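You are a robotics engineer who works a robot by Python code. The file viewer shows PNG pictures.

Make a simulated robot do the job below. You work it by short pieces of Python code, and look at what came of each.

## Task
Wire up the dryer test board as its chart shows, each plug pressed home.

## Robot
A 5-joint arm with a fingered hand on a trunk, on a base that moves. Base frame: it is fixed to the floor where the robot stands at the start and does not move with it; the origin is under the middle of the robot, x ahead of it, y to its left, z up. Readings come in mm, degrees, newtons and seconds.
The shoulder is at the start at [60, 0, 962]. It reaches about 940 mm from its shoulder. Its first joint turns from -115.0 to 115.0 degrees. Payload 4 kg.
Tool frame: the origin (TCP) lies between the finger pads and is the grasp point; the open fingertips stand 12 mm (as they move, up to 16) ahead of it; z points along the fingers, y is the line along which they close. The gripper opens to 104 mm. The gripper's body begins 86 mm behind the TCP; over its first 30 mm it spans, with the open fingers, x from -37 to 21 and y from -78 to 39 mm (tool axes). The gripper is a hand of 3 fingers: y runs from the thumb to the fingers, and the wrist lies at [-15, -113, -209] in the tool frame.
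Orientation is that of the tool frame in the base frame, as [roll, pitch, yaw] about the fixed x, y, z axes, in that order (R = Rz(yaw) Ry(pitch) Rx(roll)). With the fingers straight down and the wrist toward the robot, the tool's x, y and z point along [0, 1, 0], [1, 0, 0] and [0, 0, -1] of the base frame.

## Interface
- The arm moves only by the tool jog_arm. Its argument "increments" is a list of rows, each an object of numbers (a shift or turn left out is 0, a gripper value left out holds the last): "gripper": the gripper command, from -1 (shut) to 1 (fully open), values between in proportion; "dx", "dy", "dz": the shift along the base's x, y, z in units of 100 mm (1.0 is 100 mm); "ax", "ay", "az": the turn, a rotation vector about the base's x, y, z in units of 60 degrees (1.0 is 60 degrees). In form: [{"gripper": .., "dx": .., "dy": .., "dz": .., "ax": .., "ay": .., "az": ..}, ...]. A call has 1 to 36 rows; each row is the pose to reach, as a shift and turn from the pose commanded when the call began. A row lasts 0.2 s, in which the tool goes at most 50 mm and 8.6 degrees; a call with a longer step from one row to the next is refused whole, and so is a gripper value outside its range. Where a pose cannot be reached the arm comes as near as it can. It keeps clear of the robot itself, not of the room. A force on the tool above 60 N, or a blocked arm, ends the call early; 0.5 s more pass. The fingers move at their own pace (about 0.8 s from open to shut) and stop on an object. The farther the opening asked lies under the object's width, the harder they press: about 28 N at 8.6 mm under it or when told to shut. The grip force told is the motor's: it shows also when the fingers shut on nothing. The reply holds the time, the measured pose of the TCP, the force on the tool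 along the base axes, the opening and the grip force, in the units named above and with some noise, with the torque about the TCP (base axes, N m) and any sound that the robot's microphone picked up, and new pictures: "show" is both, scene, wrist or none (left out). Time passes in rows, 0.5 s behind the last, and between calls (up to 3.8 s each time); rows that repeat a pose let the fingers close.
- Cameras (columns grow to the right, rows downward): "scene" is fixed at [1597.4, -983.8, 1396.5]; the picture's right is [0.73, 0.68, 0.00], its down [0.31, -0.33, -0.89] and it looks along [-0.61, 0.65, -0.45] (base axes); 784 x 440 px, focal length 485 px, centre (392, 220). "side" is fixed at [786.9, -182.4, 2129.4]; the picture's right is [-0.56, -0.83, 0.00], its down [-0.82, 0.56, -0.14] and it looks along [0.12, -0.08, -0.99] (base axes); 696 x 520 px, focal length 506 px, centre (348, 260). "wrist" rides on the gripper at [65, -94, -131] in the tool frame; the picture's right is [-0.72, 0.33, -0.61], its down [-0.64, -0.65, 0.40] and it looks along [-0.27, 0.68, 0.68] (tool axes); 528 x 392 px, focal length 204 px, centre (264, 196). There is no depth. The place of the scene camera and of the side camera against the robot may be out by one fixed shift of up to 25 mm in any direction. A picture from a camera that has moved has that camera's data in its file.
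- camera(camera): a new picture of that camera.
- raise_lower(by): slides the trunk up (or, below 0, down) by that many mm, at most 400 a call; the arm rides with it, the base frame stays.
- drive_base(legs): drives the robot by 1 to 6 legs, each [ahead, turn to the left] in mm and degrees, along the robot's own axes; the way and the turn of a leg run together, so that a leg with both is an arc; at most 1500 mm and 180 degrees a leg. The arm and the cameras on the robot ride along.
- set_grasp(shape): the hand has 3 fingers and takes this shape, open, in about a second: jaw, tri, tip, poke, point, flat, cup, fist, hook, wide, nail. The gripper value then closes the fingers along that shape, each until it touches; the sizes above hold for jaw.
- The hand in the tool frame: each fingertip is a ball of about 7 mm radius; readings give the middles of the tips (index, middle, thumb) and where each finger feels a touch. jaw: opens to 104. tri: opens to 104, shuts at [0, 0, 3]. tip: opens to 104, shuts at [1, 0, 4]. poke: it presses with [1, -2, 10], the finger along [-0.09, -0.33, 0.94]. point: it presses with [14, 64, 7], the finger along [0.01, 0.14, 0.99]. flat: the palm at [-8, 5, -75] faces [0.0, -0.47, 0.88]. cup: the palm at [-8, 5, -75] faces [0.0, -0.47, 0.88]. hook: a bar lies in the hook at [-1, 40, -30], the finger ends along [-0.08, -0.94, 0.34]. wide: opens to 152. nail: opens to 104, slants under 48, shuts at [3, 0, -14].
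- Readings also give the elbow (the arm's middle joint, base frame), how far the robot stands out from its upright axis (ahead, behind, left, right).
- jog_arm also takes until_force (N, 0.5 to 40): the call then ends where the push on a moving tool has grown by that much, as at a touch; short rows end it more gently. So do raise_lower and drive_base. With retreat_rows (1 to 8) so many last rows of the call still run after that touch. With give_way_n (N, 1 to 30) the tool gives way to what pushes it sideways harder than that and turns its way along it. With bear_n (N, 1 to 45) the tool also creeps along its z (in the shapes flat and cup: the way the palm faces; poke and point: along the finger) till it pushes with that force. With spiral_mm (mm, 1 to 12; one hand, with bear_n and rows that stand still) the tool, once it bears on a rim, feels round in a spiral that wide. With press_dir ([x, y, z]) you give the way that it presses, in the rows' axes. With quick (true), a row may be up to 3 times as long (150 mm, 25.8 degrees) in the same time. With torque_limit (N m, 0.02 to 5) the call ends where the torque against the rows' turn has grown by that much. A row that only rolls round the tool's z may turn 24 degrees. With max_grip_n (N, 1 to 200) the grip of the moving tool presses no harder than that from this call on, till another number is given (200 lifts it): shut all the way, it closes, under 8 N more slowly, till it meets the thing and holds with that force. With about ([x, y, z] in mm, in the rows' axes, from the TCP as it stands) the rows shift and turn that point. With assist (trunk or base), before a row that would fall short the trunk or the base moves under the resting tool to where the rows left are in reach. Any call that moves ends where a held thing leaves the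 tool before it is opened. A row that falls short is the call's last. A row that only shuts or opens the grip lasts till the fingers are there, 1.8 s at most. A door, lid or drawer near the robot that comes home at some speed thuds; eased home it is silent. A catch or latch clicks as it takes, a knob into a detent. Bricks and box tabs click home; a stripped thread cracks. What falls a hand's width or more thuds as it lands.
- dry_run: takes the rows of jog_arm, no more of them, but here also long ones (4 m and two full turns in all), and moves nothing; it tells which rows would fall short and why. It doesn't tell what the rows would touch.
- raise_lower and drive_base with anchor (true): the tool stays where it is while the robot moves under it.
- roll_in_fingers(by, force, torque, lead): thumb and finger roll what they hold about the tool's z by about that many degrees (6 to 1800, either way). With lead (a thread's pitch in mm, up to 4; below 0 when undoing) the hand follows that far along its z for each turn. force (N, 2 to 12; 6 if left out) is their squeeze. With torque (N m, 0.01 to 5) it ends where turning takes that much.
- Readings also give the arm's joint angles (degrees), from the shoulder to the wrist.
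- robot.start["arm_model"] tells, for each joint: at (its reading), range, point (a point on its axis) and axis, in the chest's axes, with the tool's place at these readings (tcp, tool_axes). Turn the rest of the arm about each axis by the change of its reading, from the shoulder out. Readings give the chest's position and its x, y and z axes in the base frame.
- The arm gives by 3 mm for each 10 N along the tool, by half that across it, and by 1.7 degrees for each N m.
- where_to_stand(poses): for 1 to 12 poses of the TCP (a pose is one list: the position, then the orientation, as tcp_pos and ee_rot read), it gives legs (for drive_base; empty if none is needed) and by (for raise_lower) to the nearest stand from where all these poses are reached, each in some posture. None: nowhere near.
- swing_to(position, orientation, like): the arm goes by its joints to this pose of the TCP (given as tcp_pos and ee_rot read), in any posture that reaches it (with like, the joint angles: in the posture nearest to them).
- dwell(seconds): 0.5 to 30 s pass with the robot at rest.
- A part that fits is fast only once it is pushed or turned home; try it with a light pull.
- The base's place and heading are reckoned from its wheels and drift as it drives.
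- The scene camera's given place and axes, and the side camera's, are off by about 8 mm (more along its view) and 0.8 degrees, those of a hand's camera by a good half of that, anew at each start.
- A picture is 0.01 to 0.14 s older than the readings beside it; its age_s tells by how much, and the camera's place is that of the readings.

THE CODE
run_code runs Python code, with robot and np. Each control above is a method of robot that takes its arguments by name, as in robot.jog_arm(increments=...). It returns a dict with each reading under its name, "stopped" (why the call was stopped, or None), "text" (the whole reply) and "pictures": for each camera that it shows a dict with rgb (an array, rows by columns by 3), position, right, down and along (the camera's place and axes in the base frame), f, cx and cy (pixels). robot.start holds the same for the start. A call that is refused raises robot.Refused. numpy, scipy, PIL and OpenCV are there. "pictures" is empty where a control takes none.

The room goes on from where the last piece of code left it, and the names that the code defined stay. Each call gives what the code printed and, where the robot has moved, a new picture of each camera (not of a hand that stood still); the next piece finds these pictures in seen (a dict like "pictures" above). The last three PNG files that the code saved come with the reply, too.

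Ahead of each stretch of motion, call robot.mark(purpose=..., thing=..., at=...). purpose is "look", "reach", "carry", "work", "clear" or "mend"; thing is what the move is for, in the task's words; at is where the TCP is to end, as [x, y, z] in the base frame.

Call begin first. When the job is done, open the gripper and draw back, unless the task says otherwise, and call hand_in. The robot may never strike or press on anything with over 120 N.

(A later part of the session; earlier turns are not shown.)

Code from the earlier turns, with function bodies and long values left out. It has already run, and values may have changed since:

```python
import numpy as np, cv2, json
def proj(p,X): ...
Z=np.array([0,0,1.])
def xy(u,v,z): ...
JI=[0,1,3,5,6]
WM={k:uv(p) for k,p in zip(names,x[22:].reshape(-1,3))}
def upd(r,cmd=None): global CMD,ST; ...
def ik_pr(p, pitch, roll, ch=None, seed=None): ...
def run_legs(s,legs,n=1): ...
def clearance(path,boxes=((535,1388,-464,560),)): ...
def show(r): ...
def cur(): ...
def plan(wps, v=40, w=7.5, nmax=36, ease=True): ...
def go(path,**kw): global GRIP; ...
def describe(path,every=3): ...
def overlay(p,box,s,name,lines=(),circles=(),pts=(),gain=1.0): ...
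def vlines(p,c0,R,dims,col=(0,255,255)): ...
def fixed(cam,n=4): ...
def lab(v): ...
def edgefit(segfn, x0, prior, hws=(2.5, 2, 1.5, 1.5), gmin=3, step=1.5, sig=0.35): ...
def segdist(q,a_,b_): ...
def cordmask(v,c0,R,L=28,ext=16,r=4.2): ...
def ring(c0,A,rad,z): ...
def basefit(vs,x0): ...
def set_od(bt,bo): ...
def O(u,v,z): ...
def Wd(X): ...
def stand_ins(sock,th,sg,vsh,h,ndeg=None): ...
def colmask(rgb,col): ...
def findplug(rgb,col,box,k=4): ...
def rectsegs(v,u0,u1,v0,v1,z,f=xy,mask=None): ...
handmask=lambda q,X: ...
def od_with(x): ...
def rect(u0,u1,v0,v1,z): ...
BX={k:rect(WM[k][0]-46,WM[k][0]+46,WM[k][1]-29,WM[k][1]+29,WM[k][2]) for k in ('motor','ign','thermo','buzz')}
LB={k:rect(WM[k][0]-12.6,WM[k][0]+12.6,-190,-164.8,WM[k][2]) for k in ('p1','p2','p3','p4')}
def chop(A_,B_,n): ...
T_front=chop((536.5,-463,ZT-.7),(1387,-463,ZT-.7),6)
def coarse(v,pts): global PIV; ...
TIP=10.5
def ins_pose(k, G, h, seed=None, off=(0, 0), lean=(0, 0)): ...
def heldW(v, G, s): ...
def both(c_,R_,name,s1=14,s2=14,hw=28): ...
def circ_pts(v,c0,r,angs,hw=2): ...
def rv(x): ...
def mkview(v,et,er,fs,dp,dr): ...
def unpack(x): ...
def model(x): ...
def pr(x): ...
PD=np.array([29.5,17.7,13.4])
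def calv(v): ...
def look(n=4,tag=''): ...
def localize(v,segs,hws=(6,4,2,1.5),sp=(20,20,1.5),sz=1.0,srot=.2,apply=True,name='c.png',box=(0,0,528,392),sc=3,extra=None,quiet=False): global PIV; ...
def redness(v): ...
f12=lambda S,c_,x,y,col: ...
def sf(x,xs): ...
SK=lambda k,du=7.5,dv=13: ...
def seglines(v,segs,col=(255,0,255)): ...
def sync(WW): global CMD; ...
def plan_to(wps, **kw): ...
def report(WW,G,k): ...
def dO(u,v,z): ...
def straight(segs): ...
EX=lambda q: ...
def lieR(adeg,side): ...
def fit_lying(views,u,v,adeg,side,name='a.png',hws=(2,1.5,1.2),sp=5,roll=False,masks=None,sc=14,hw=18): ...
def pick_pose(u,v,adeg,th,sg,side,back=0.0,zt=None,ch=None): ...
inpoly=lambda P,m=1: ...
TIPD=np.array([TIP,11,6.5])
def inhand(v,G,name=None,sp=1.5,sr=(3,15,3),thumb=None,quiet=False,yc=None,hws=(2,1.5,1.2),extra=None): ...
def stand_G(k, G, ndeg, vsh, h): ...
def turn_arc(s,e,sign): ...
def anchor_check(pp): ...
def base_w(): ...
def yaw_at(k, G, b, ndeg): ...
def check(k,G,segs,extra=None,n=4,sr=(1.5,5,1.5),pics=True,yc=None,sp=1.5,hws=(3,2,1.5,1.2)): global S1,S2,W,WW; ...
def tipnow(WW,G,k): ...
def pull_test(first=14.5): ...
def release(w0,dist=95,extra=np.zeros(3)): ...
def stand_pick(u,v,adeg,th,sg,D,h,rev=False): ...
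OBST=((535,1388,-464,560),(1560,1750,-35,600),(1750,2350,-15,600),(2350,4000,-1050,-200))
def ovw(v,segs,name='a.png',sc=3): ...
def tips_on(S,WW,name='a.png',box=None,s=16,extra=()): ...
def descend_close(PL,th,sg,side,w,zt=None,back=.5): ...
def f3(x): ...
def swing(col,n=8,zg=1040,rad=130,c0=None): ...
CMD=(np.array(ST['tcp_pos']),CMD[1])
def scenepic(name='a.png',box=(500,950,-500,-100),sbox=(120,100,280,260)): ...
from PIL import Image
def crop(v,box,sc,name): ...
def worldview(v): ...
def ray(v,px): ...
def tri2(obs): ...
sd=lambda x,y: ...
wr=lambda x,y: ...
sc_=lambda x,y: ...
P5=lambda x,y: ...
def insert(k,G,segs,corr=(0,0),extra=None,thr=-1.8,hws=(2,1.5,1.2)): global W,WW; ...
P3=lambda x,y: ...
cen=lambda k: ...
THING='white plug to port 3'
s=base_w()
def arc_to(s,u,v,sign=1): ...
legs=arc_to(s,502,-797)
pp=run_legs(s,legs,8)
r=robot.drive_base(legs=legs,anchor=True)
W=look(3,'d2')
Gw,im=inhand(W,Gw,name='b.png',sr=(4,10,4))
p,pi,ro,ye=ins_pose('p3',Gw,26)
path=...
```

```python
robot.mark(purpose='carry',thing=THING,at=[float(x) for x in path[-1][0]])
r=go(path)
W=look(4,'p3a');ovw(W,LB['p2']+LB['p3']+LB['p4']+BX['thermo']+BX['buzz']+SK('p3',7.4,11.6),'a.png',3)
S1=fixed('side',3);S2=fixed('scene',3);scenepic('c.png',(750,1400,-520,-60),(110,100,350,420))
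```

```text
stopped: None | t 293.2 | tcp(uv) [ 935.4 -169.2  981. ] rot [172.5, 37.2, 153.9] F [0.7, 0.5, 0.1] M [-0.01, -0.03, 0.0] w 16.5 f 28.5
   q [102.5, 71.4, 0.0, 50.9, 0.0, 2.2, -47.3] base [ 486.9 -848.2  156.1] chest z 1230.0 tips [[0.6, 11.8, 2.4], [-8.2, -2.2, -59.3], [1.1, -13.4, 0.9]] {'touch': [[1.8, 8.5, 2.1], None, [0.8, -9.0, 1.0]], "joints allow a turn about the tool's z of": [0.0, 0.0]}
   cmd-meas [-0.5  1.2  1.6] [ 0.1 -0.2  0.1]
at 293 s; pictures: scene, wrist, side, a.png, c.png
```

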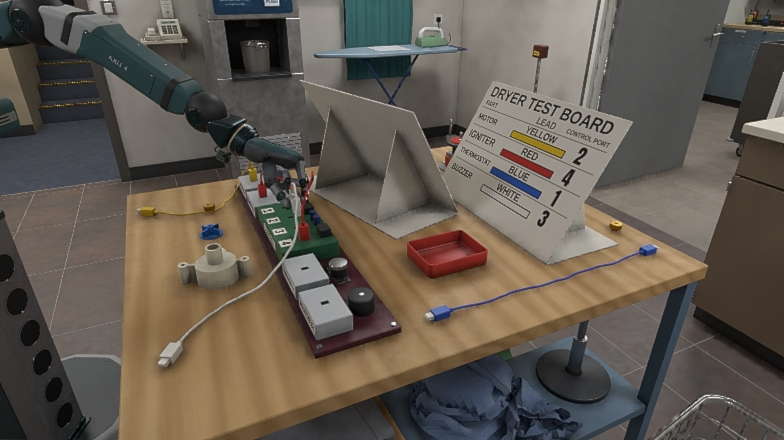

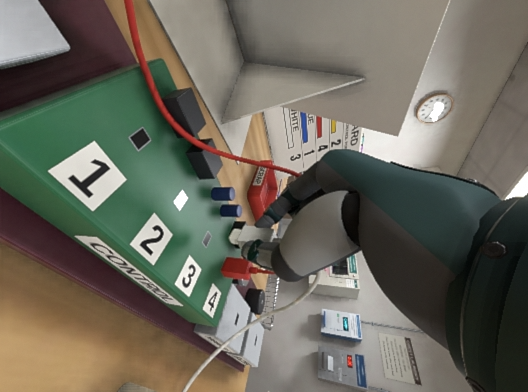

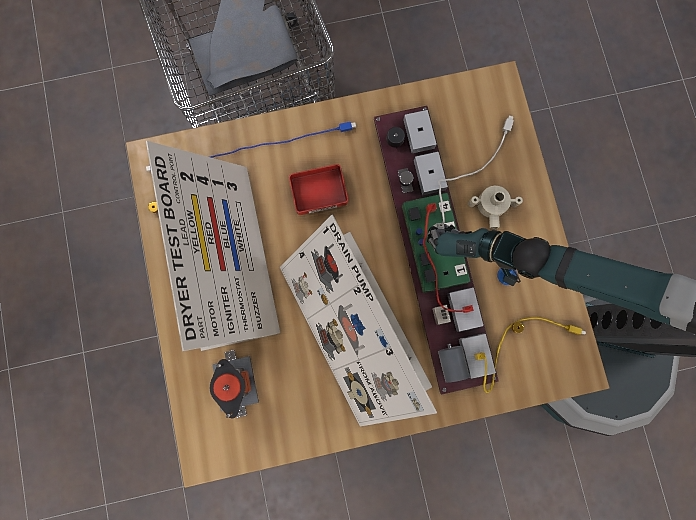

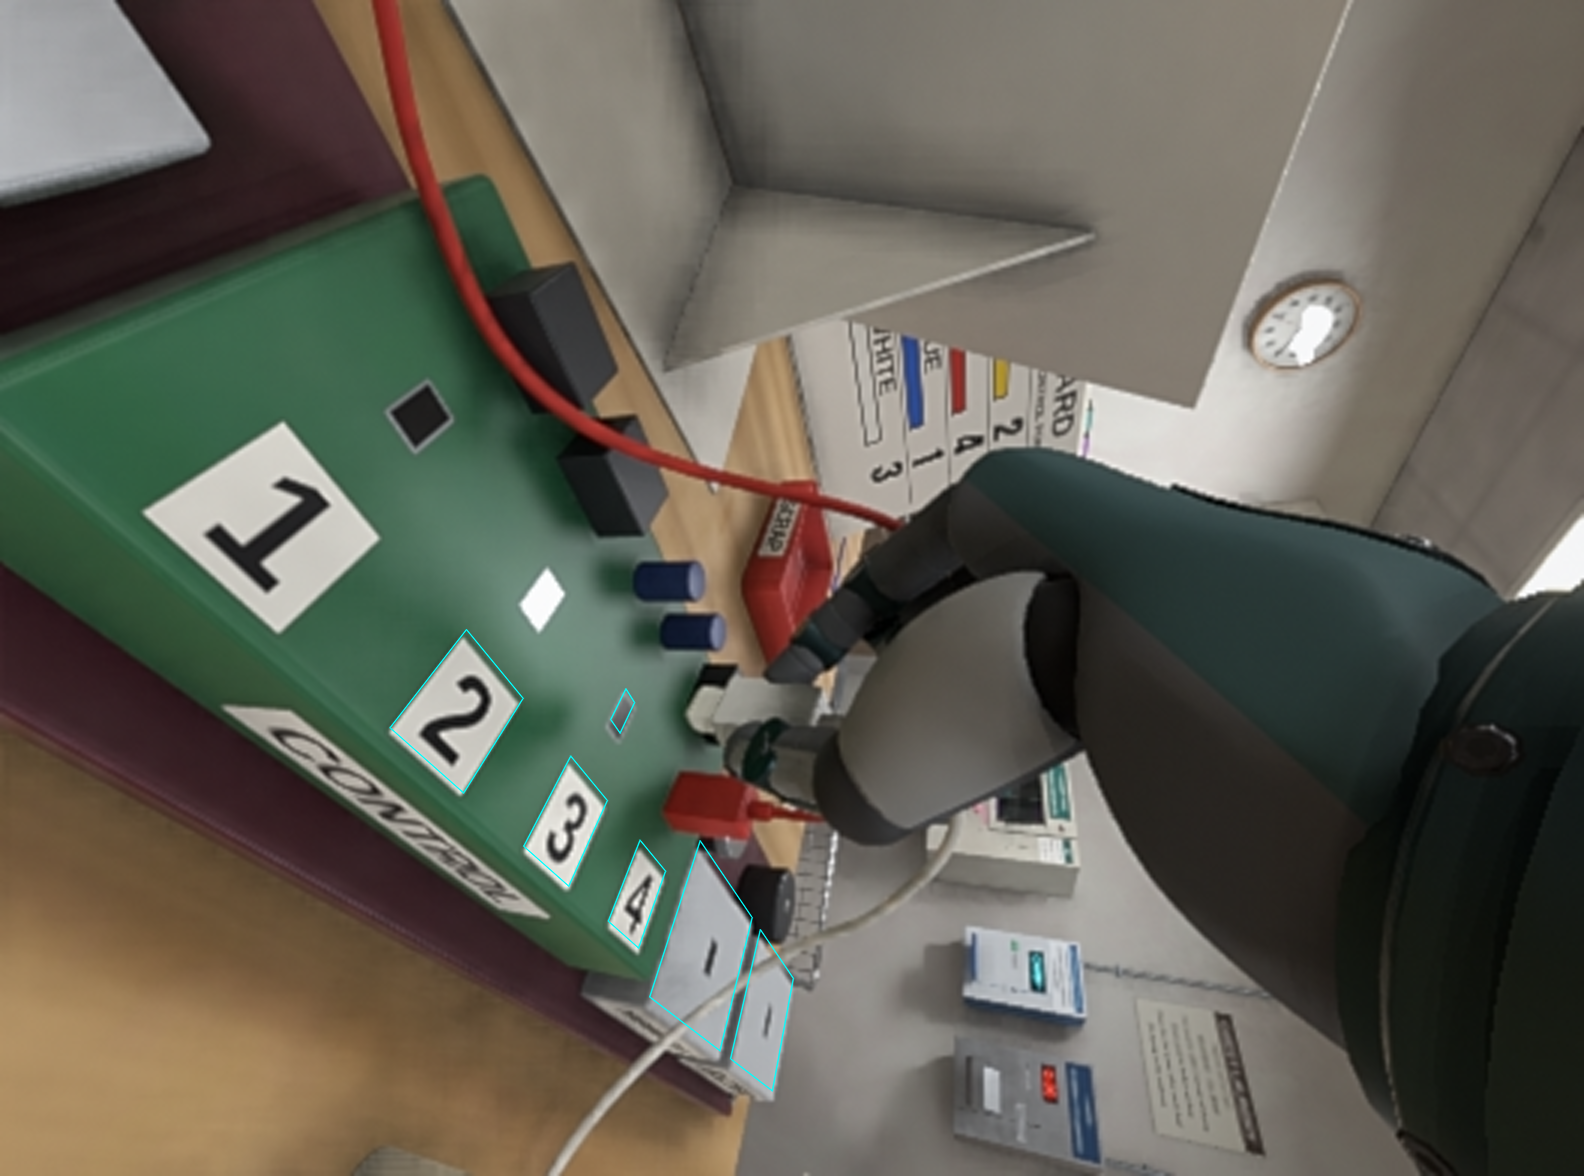

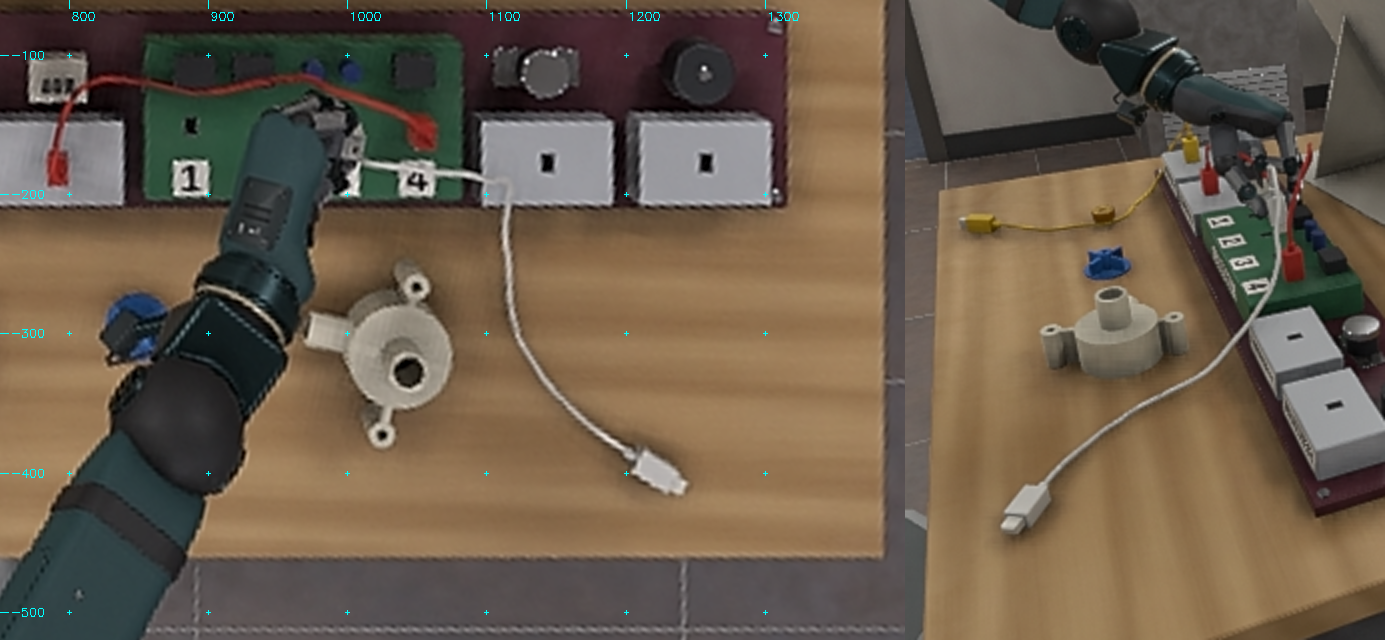

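```python
segs=LB['p1']+LB['p2']+LB['p3']+LB['p4']+BX['thermo']
W=look(8,'p3a');WW=localize(W,segs,hws=(2.5,1.5,1.2),sp=(3,3,.4),name='c.png',sz=3,box=(30,120,300,392),sc=5)
G2,im=inhand(W,Gw,name='b.png',sr=(4,8,4),yc=-.3);report(WW,Gw,'p3');c_,R_=report(WW,G2,'p3')
overlay(WW,(190,205,290,280),13,'a.png',vlines(WW,c_,R_,PD)+vlines(WW,c_+R_[:,0]*(PD[0]/2+TIP/2),R_,TIPD,(255,255,0))+seglines(WW,SK('p3',7.4,11.6))+[(proj(WW,xy(*WM['p3'])),proj(WW,xy(*WM['p3'])+30*Z),(255,0,255))],gain=1.6);0
```

```text
localize [1.4, 0.27, -0.52, 1.88, 1.34, 0.14, 0.13] sd [0.04, 0.12, 0.18, 0.09] rms 0.32 339
in hand: centre [-0.7 -0.7  4.2] tilt 52.9 axis y -0.5 spin -7.1 change [ 1.2 -0.4 -0.1 -5.3 -0.3  2.2] sd [0.2 0.3 0.4 1.4 0.6 1.4] rms 0.31 72
tip end - socket [-2.1  0.8 27.4] lean [-0.5  1.2] yaw 3.1
tip end - socket [-2.9  3.  26.8] lean [0.1 6.7] yaw 4.6
at 293 s; pictures: c.png, b.png, a.png
```

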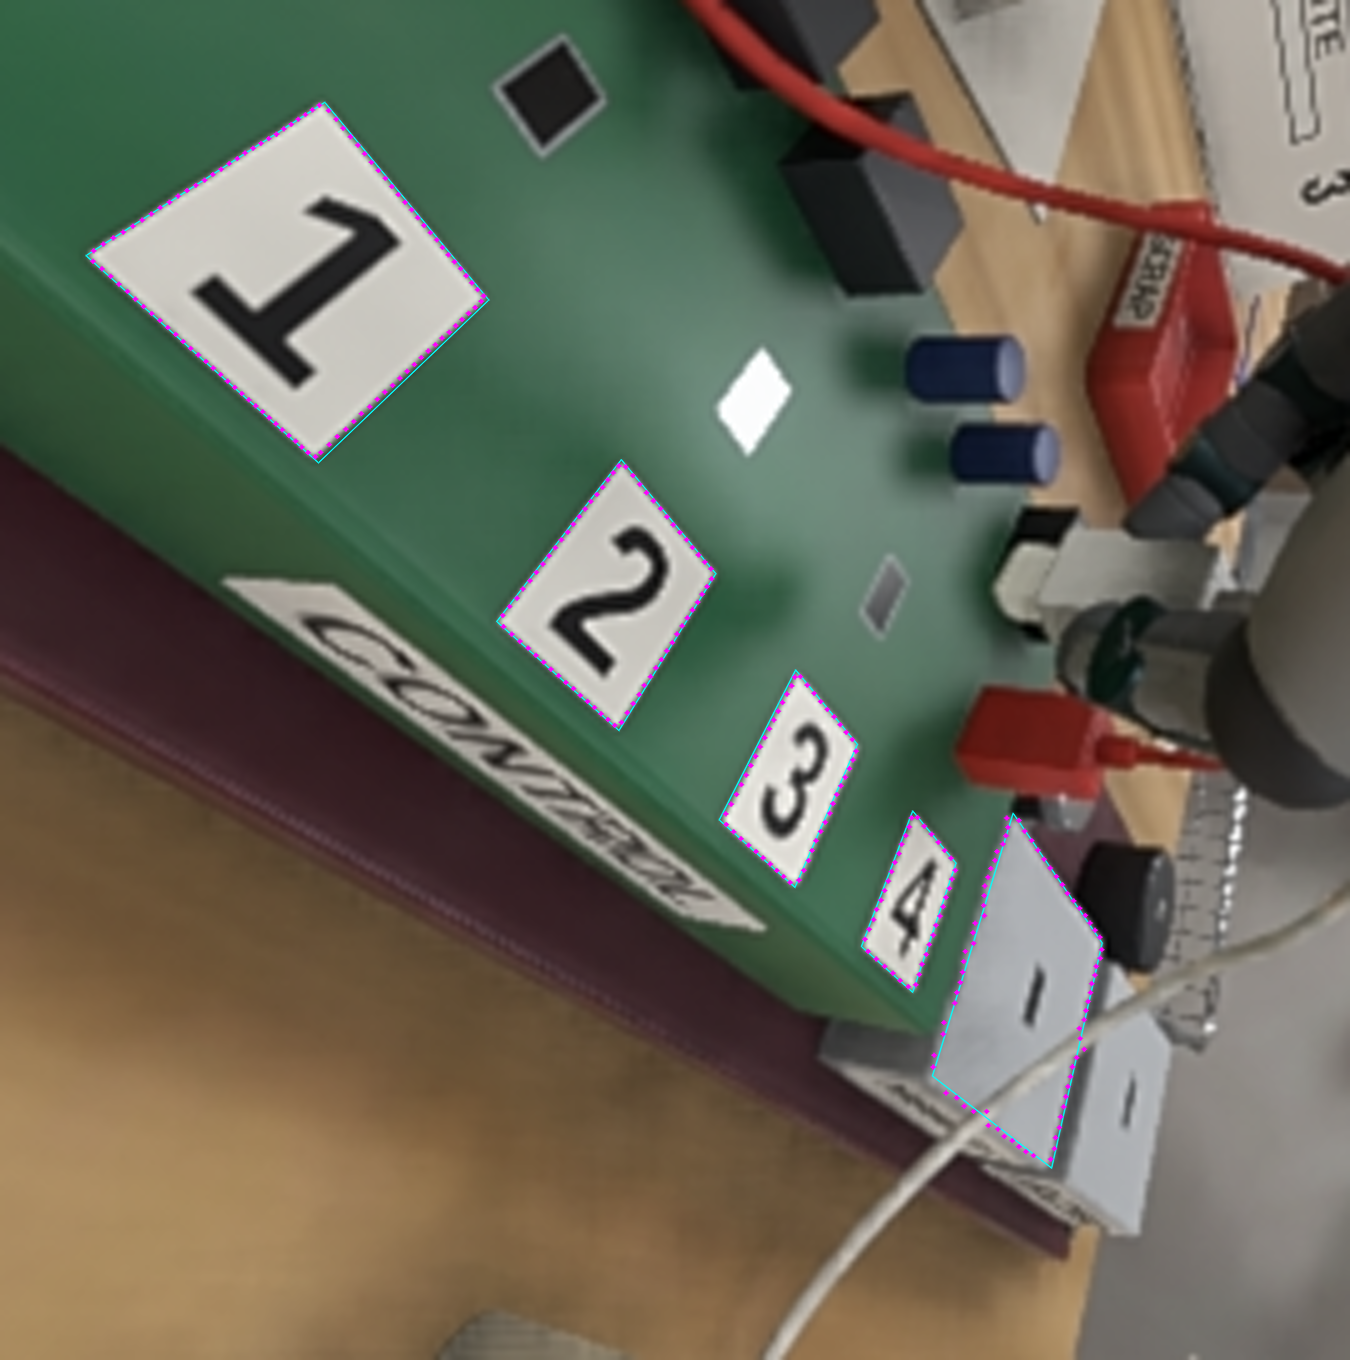

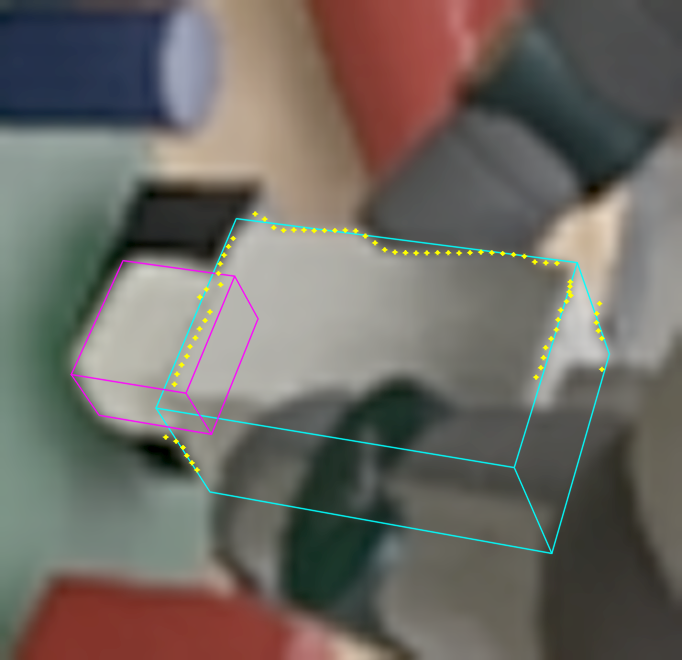

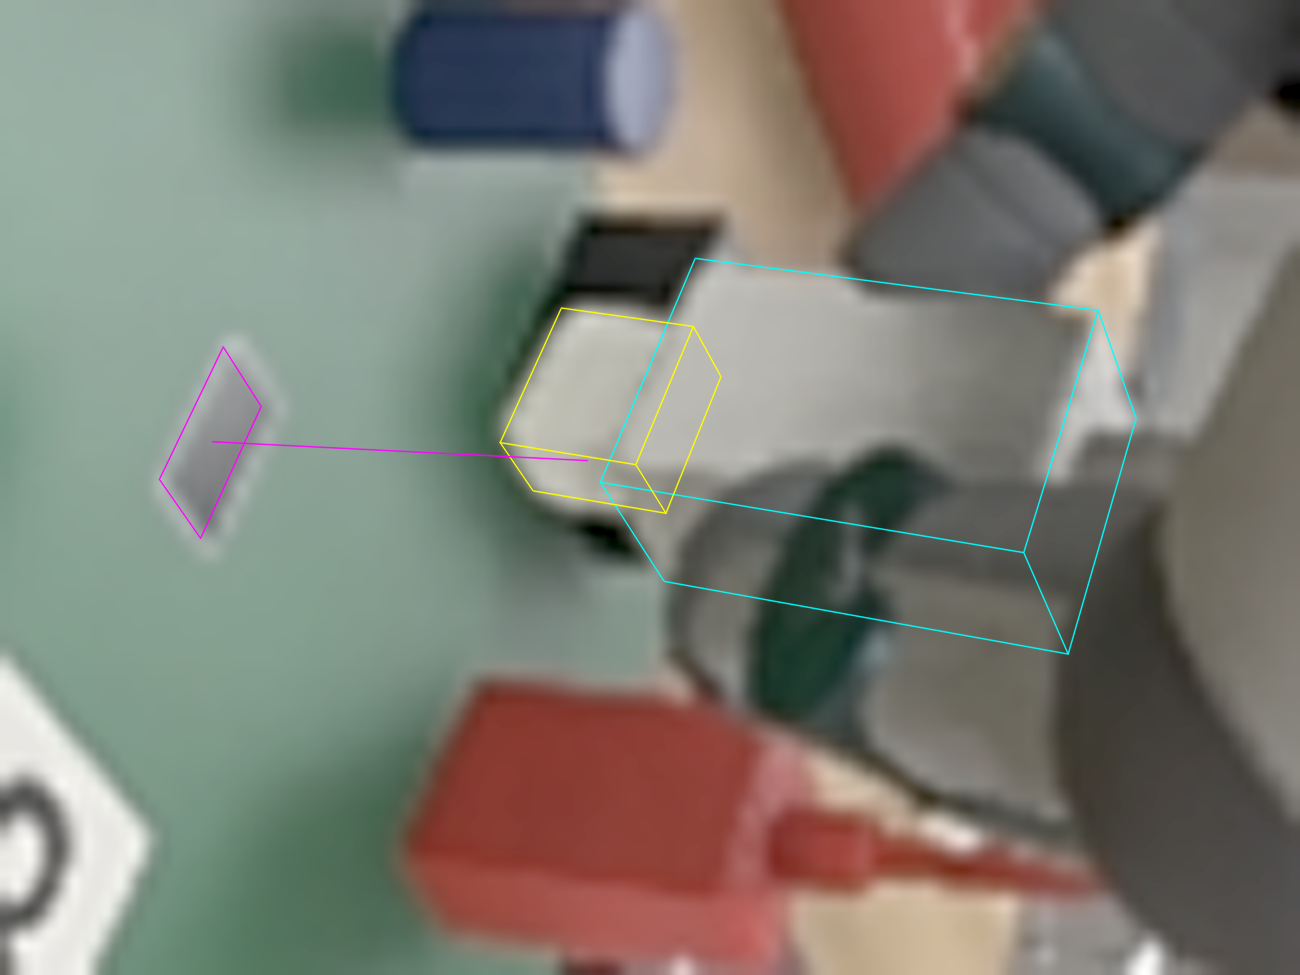

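```python
IDX=np.array([(253,221),(273,221),(273,230),(253,230)],np.float32)
G2,im=inhand(W,Gw,name='b.png',sr=(6,8,6),yc=-.3,extra=inpoly(IDX,0));c_,R_=report(WW,G2,'p3')
# socket rims
for k in ('p1','p2','p3'):
    def sf(x,xs): return [(WW,xy(*A_),xy(*B_),None) for A_,B_ in [(np.array(a)+[x[0],x[1],0],np.array(b)+[x[0],x[1],0]) for a,b in SK(k,x[2],x[3])]]
    WW['lab']=lab(WW)
    s=edgefit(sf,[0,0,9.5,14],lambda x:[x[0]/3,x[1]/3,(x[2]-9.5)/2,(x[3]-14)/2],hws=(1.5,1.2,1.0),step=1);print(k,s.x,s.sd,s.rms,len(s.M))
S1=fixed('side',8);S2=fixed('scene',8);both(c_,R_,'a.png',16,16,16)
```

```text
in hand: centre [-0.5 -0.6  3.8] tilt 53.1 axis y -1.7 spin -4.7 change [ 1.4 -0.3 -0.4 -2.9 -0.8  3.4] sd [0.2 0.3 0.5 3.4 0.7 2.1] rms 0.27 49
tip end - socket [-3.   2.6 27. ] lean [0.4 5.5] yaw 2.1
p1 [ 0.3 -0.   9.  13.1] [0.  0.1 0.1 0.1] 0.04735706211740548 57
p2 [ 0.4  0.6 10.4 14.7] [0.1 0.1 0.1 0.2] 0.07548117402204207 53
p3 [ 1.3  0.6  7.1 11.8] [0.1 0.2 0.3 0.3] 0.050861535217322965 32
at 293 s; pictures: b.png, a.png
```

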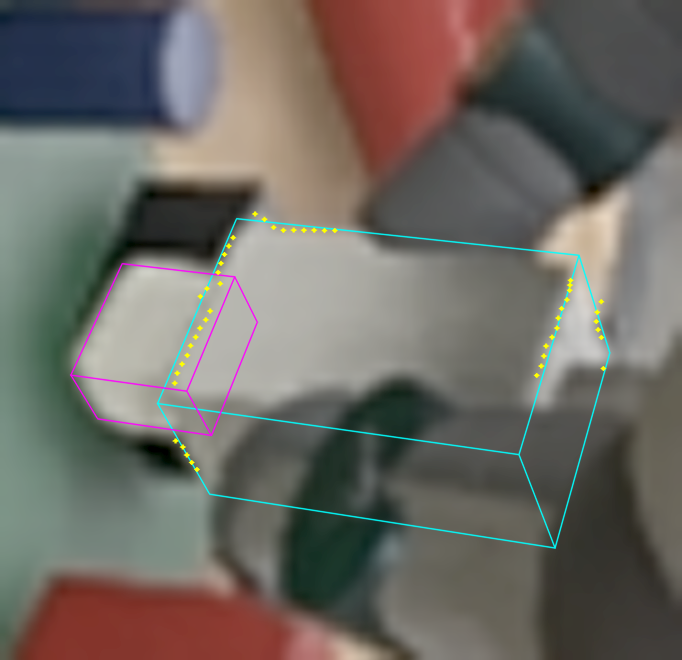

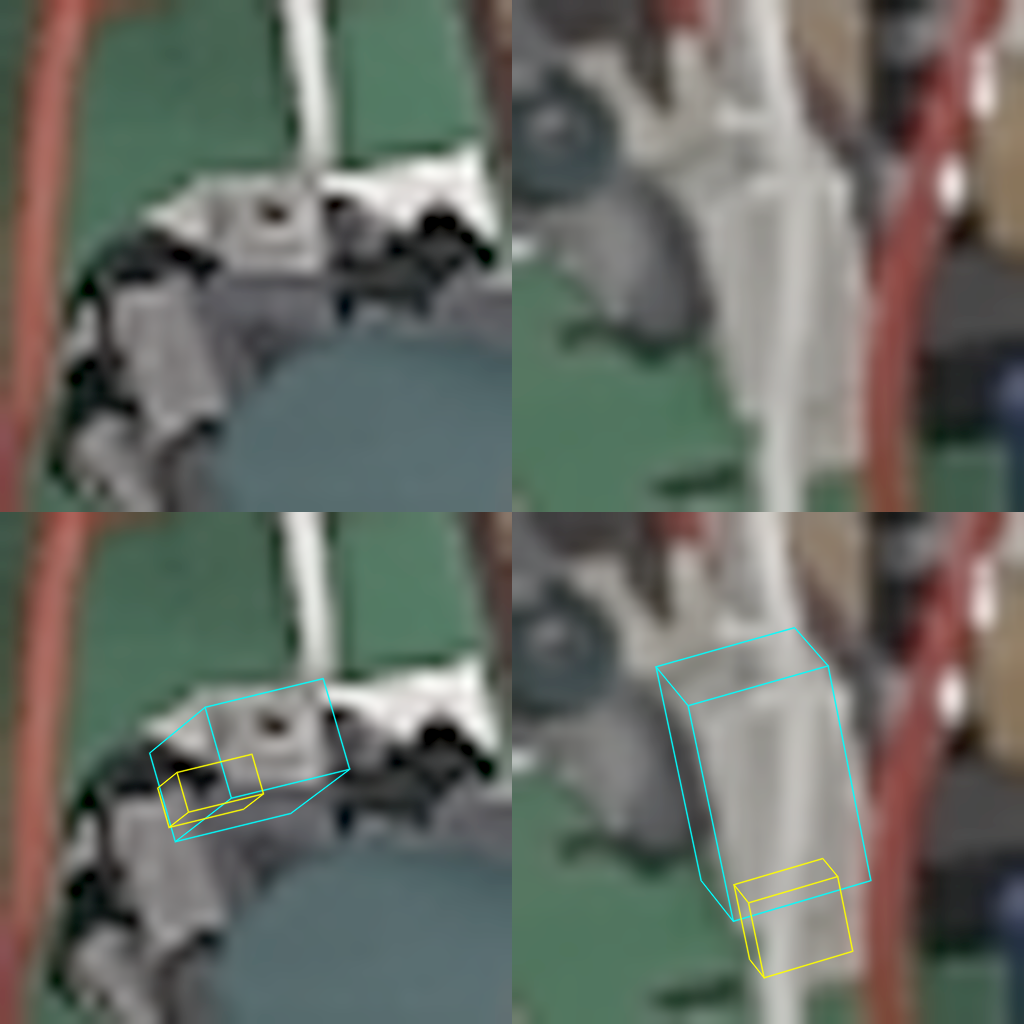

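```python
Gw=G2;sync(WW)
p,pi,ro,ye=ins_pose('p3',Gw,4.5,off=(-1.3,-1.0),lean=(0,.5));print(Wd(p),pi,ro,ye,cur())
path=plan([(p+10*Z,pi,ro),(p,pi,ro)],v=8,w=2.5)
r=go(path,until_force=4)
def p3look(G,k='p3',segs=segs,n=8):
    global W,WW,S1,S2
    W=look(n,'p3b');WW=localize(W,segs,hws=(2.5,1.5,1.2),sp=(3,3,.4),name=None,sz=3)
    G2,im=inhand(W,G,name=None,sr=(3,6,3),yc=G[0][1],extra=inpoly(IDX,0));report(WW,G,k);c_,R_=report(WW,G2,k)
    a=overlay(WW,(205,210,285,260),16,None,gain=1.6)
    b=overlay(WW,(205,210,285,260),16,None,vlines(WW,c_,R_,PD)+vlines(WW,c_+R_[:,0]*(PD[0]/2+TIP/2),R_,TIPD,(255,255,0))+seglines(WW,SK(k,7.4,11.6))+[(proj(WW,xy(*WM[k])),proj(WW,xy(*WM[k])+30*Z),(255,0,255))],gain=1.6)
    Image.fromarray(np.vstack([a,b])).save('b.png')
    S1=fixed('side',8);S2=fixed('scene',8);both(c_,R_,'a.png',16,16,16);return G2
G2=p3look(Gw)
```

```text
[ 984.2 -141.7  962.6] 37.99795048629228 -49.43316280576472 3.334820594796909 (array([ 809.7, -495.6,  984.1]), np.float64(33.82565217887699), np.float64(-46.38529476759796))
stopped: None | t 295.8 | tcp(uv) [ 936.2 -169.7  961. ] rot [178.3, 37.0, 159.3] F [-0.3, 0.2, 0.5] M [-0.02, 0.03, 0.03] w 16.5 f 28.5
   q [102.5, 75.4, 0.0, 44.5, 0.0, 8.7, -50.4] base [ 486.9 -848.2  156.1] chest z 1230.0 tips [[0.6, 11.8, 2.4], [-8.2, -2.2, -59.3], [0.4, -13.2, 1.8]] {'touch': [[0.4, 9.5, 1.8], None, [0.0, -9.1, 2.9]], "joints allow a turn about the tool's z of": [0.0, 0.0]}
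   cmd-meas [0.3 0.9 0.7] [ 0.8  0.2 -0.5]
localize [0.35, -1.15, -0.02, 1.11, 0.85, -0.14, 0.0] sd [0.1, 0.1, 0.18, 0.14] rms 0.31 289
in hand: centre [-1.5 -0.2  4.2] tilt 54.8 axis y -0.0 spin -2.8 change [-0.9  0.4  0.3 -0.2 -1.6  2.6] sd [0.2 0.3 0.4 1.1 0.6 0.8] rms 0.19 58
tip end - socket [-0.6 -0.5  4.2] lean [0.1 0.3] yaw 3.8
tip end - socket [1.  0.6 4.6] lean [1.8 2. ] yaw 1.9
at 296 s; pictures: scene, wrist, side, b.png, a.png
```

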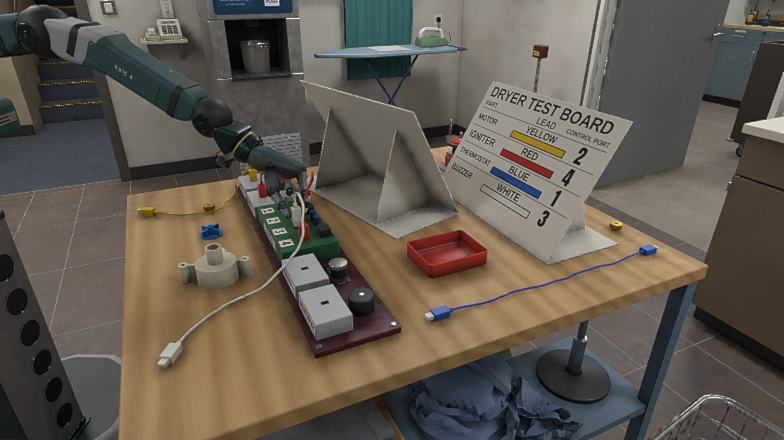

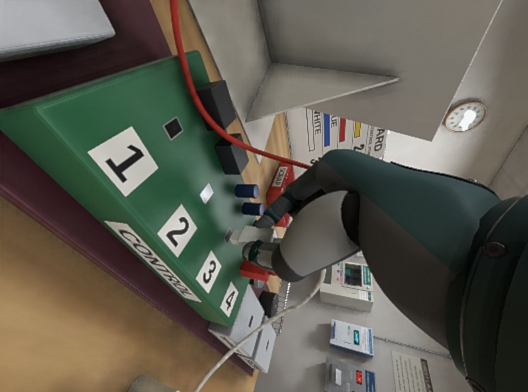

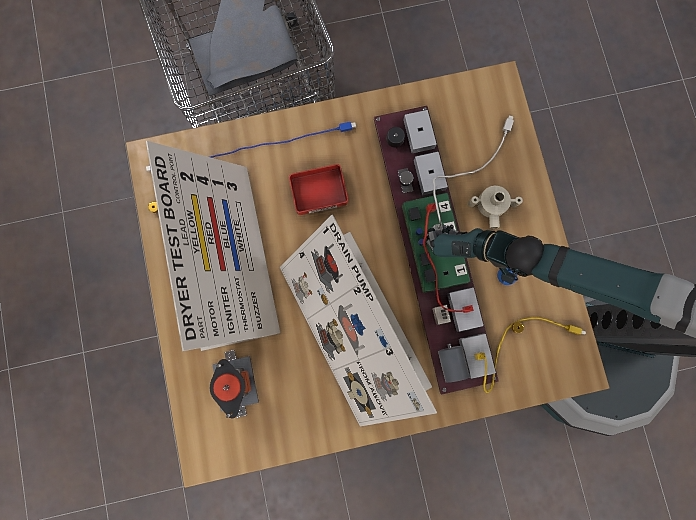

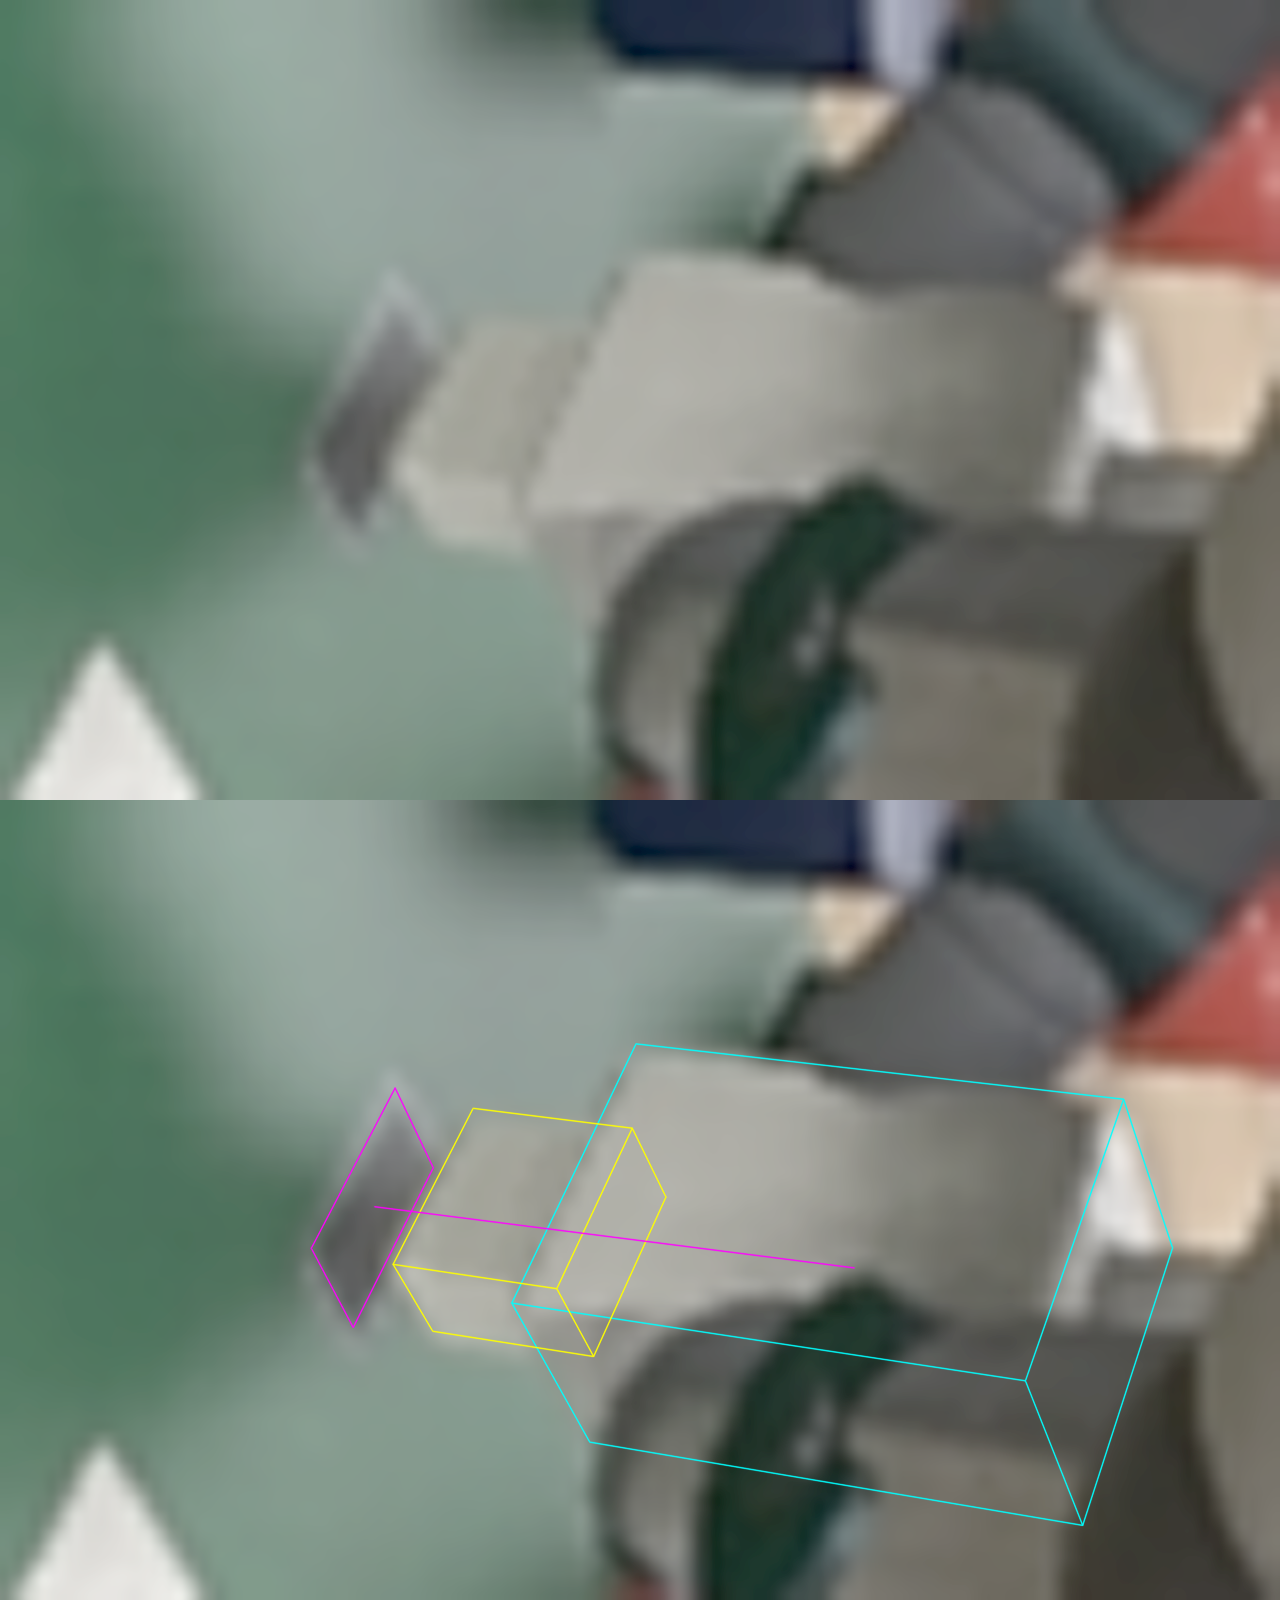

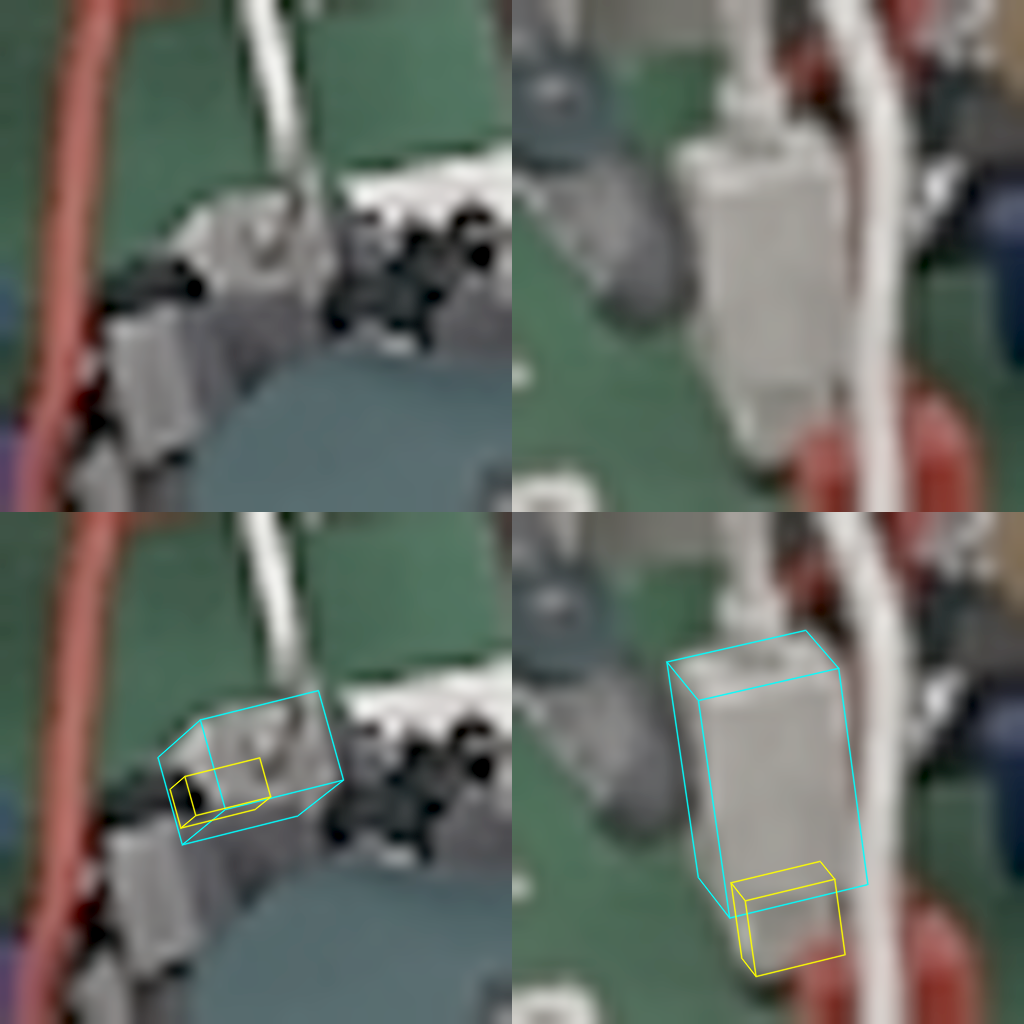

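```python
Gw=G2;THING='white plug into port 3'
r,G2=insert('p3',Gw,segs,corr=(-1.0,-.5))
G3=p3look(G2)
```

```text
stopped: stopped in row 13: the force on the tool changed by as much as was asked; the commanded pose now lies on the row's line, as far along as the tool got | t 299.1 | tcp(uv) [ 936.1 -170.5  951.8] rot [178.3, 37.0, 159.3] F [-0.4, 0.0, 2.1] M [-0.01, -0.01, -0.02] w 16.5 f 27.4
   q [102.5, 76.6, 0.0, 43.8, 0.0, 8.2, -50.4] base [ 486.8 -848.4  156.1] chest z 1229.9 tips [[0.6, 11.8, 2.4], [-8.2, -2.2, -59.3], [0.4, -13.2, 1.8]] {'touch': [[1.0, 8.7, 2.5], None, [0.1, -9.2, 2.3]], "joints allow a turn about the tool's z of": [0.0, 0.0], 'stopped in row 13': "the force on the tool changed by as much as was asked; the commanded pose now lies on the row's line, as far along as the tool got"}
   cmd-meas [-0.6  1.3 -5.7] [ 0.8  0.2 -0.5]
localize [-0.2, 0.46, -0.1, 2.54, 1.2, 0.07, 0.05] sd [0.05, 0.07, 0.17, 0.08] rms 0.30 332
tip [-0.3 -0.5 -3.5]
stopped: None | t 301.7 | tcp(uv) [ 935.7 -170.2  944.1] rot [177.6, 37.4, 158.9] F [-2.5, 1.3, 17.4] M [0.07, -0.02, -0.06] w 16.5 f 28.0
   q [102.5, 77.9, 0.0, 43.0, 0.0, 7.1, -50.4] base [ 484.5 -850.2  156.1] chest z 1228.9 tips [[0.8, 13.8, 2.2], [-8.2, -2.2, -59.3], [-0.5, -12.3, 1.9]] {'touch': [[0.3, 8.6, 2.3], None, [-0.7, -9.2, 2.3]], "joints allow a turn about the tool's z of": [0.0, 0.0], 'heard': 'snap'}
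   cmd-meas [ 0.3 -0.3 -9.8] [-0.6  0.4 -0. ]
heard snap
localize [1.5, 0.63, -0.07, 2.1, 1.14, 0.0, 0.02] sd [0.05, 0.06, 0.18, 0.07] rms 0.27 332
in hand: centre [-2.2 -0.3  2.4] tilt 52.1 axis y -2.9 spin -2.3 change [-0.3 -0.2 -2.2  0.5  2.7 -2.2] sd [0.2 0.3 0.4 1.3 0.6 0.9] rms 0.15 52
tip end - socket [  0.1  -0.3 -10.9] lean [1.7 1.6] yaw 0.1
tip end - socket [-2.1 -1.4 -9. ] lean [-0.9 -0. ] yaw 1.6
at 302 s; pictures: scene, wrist, side, b.png, a.png
```

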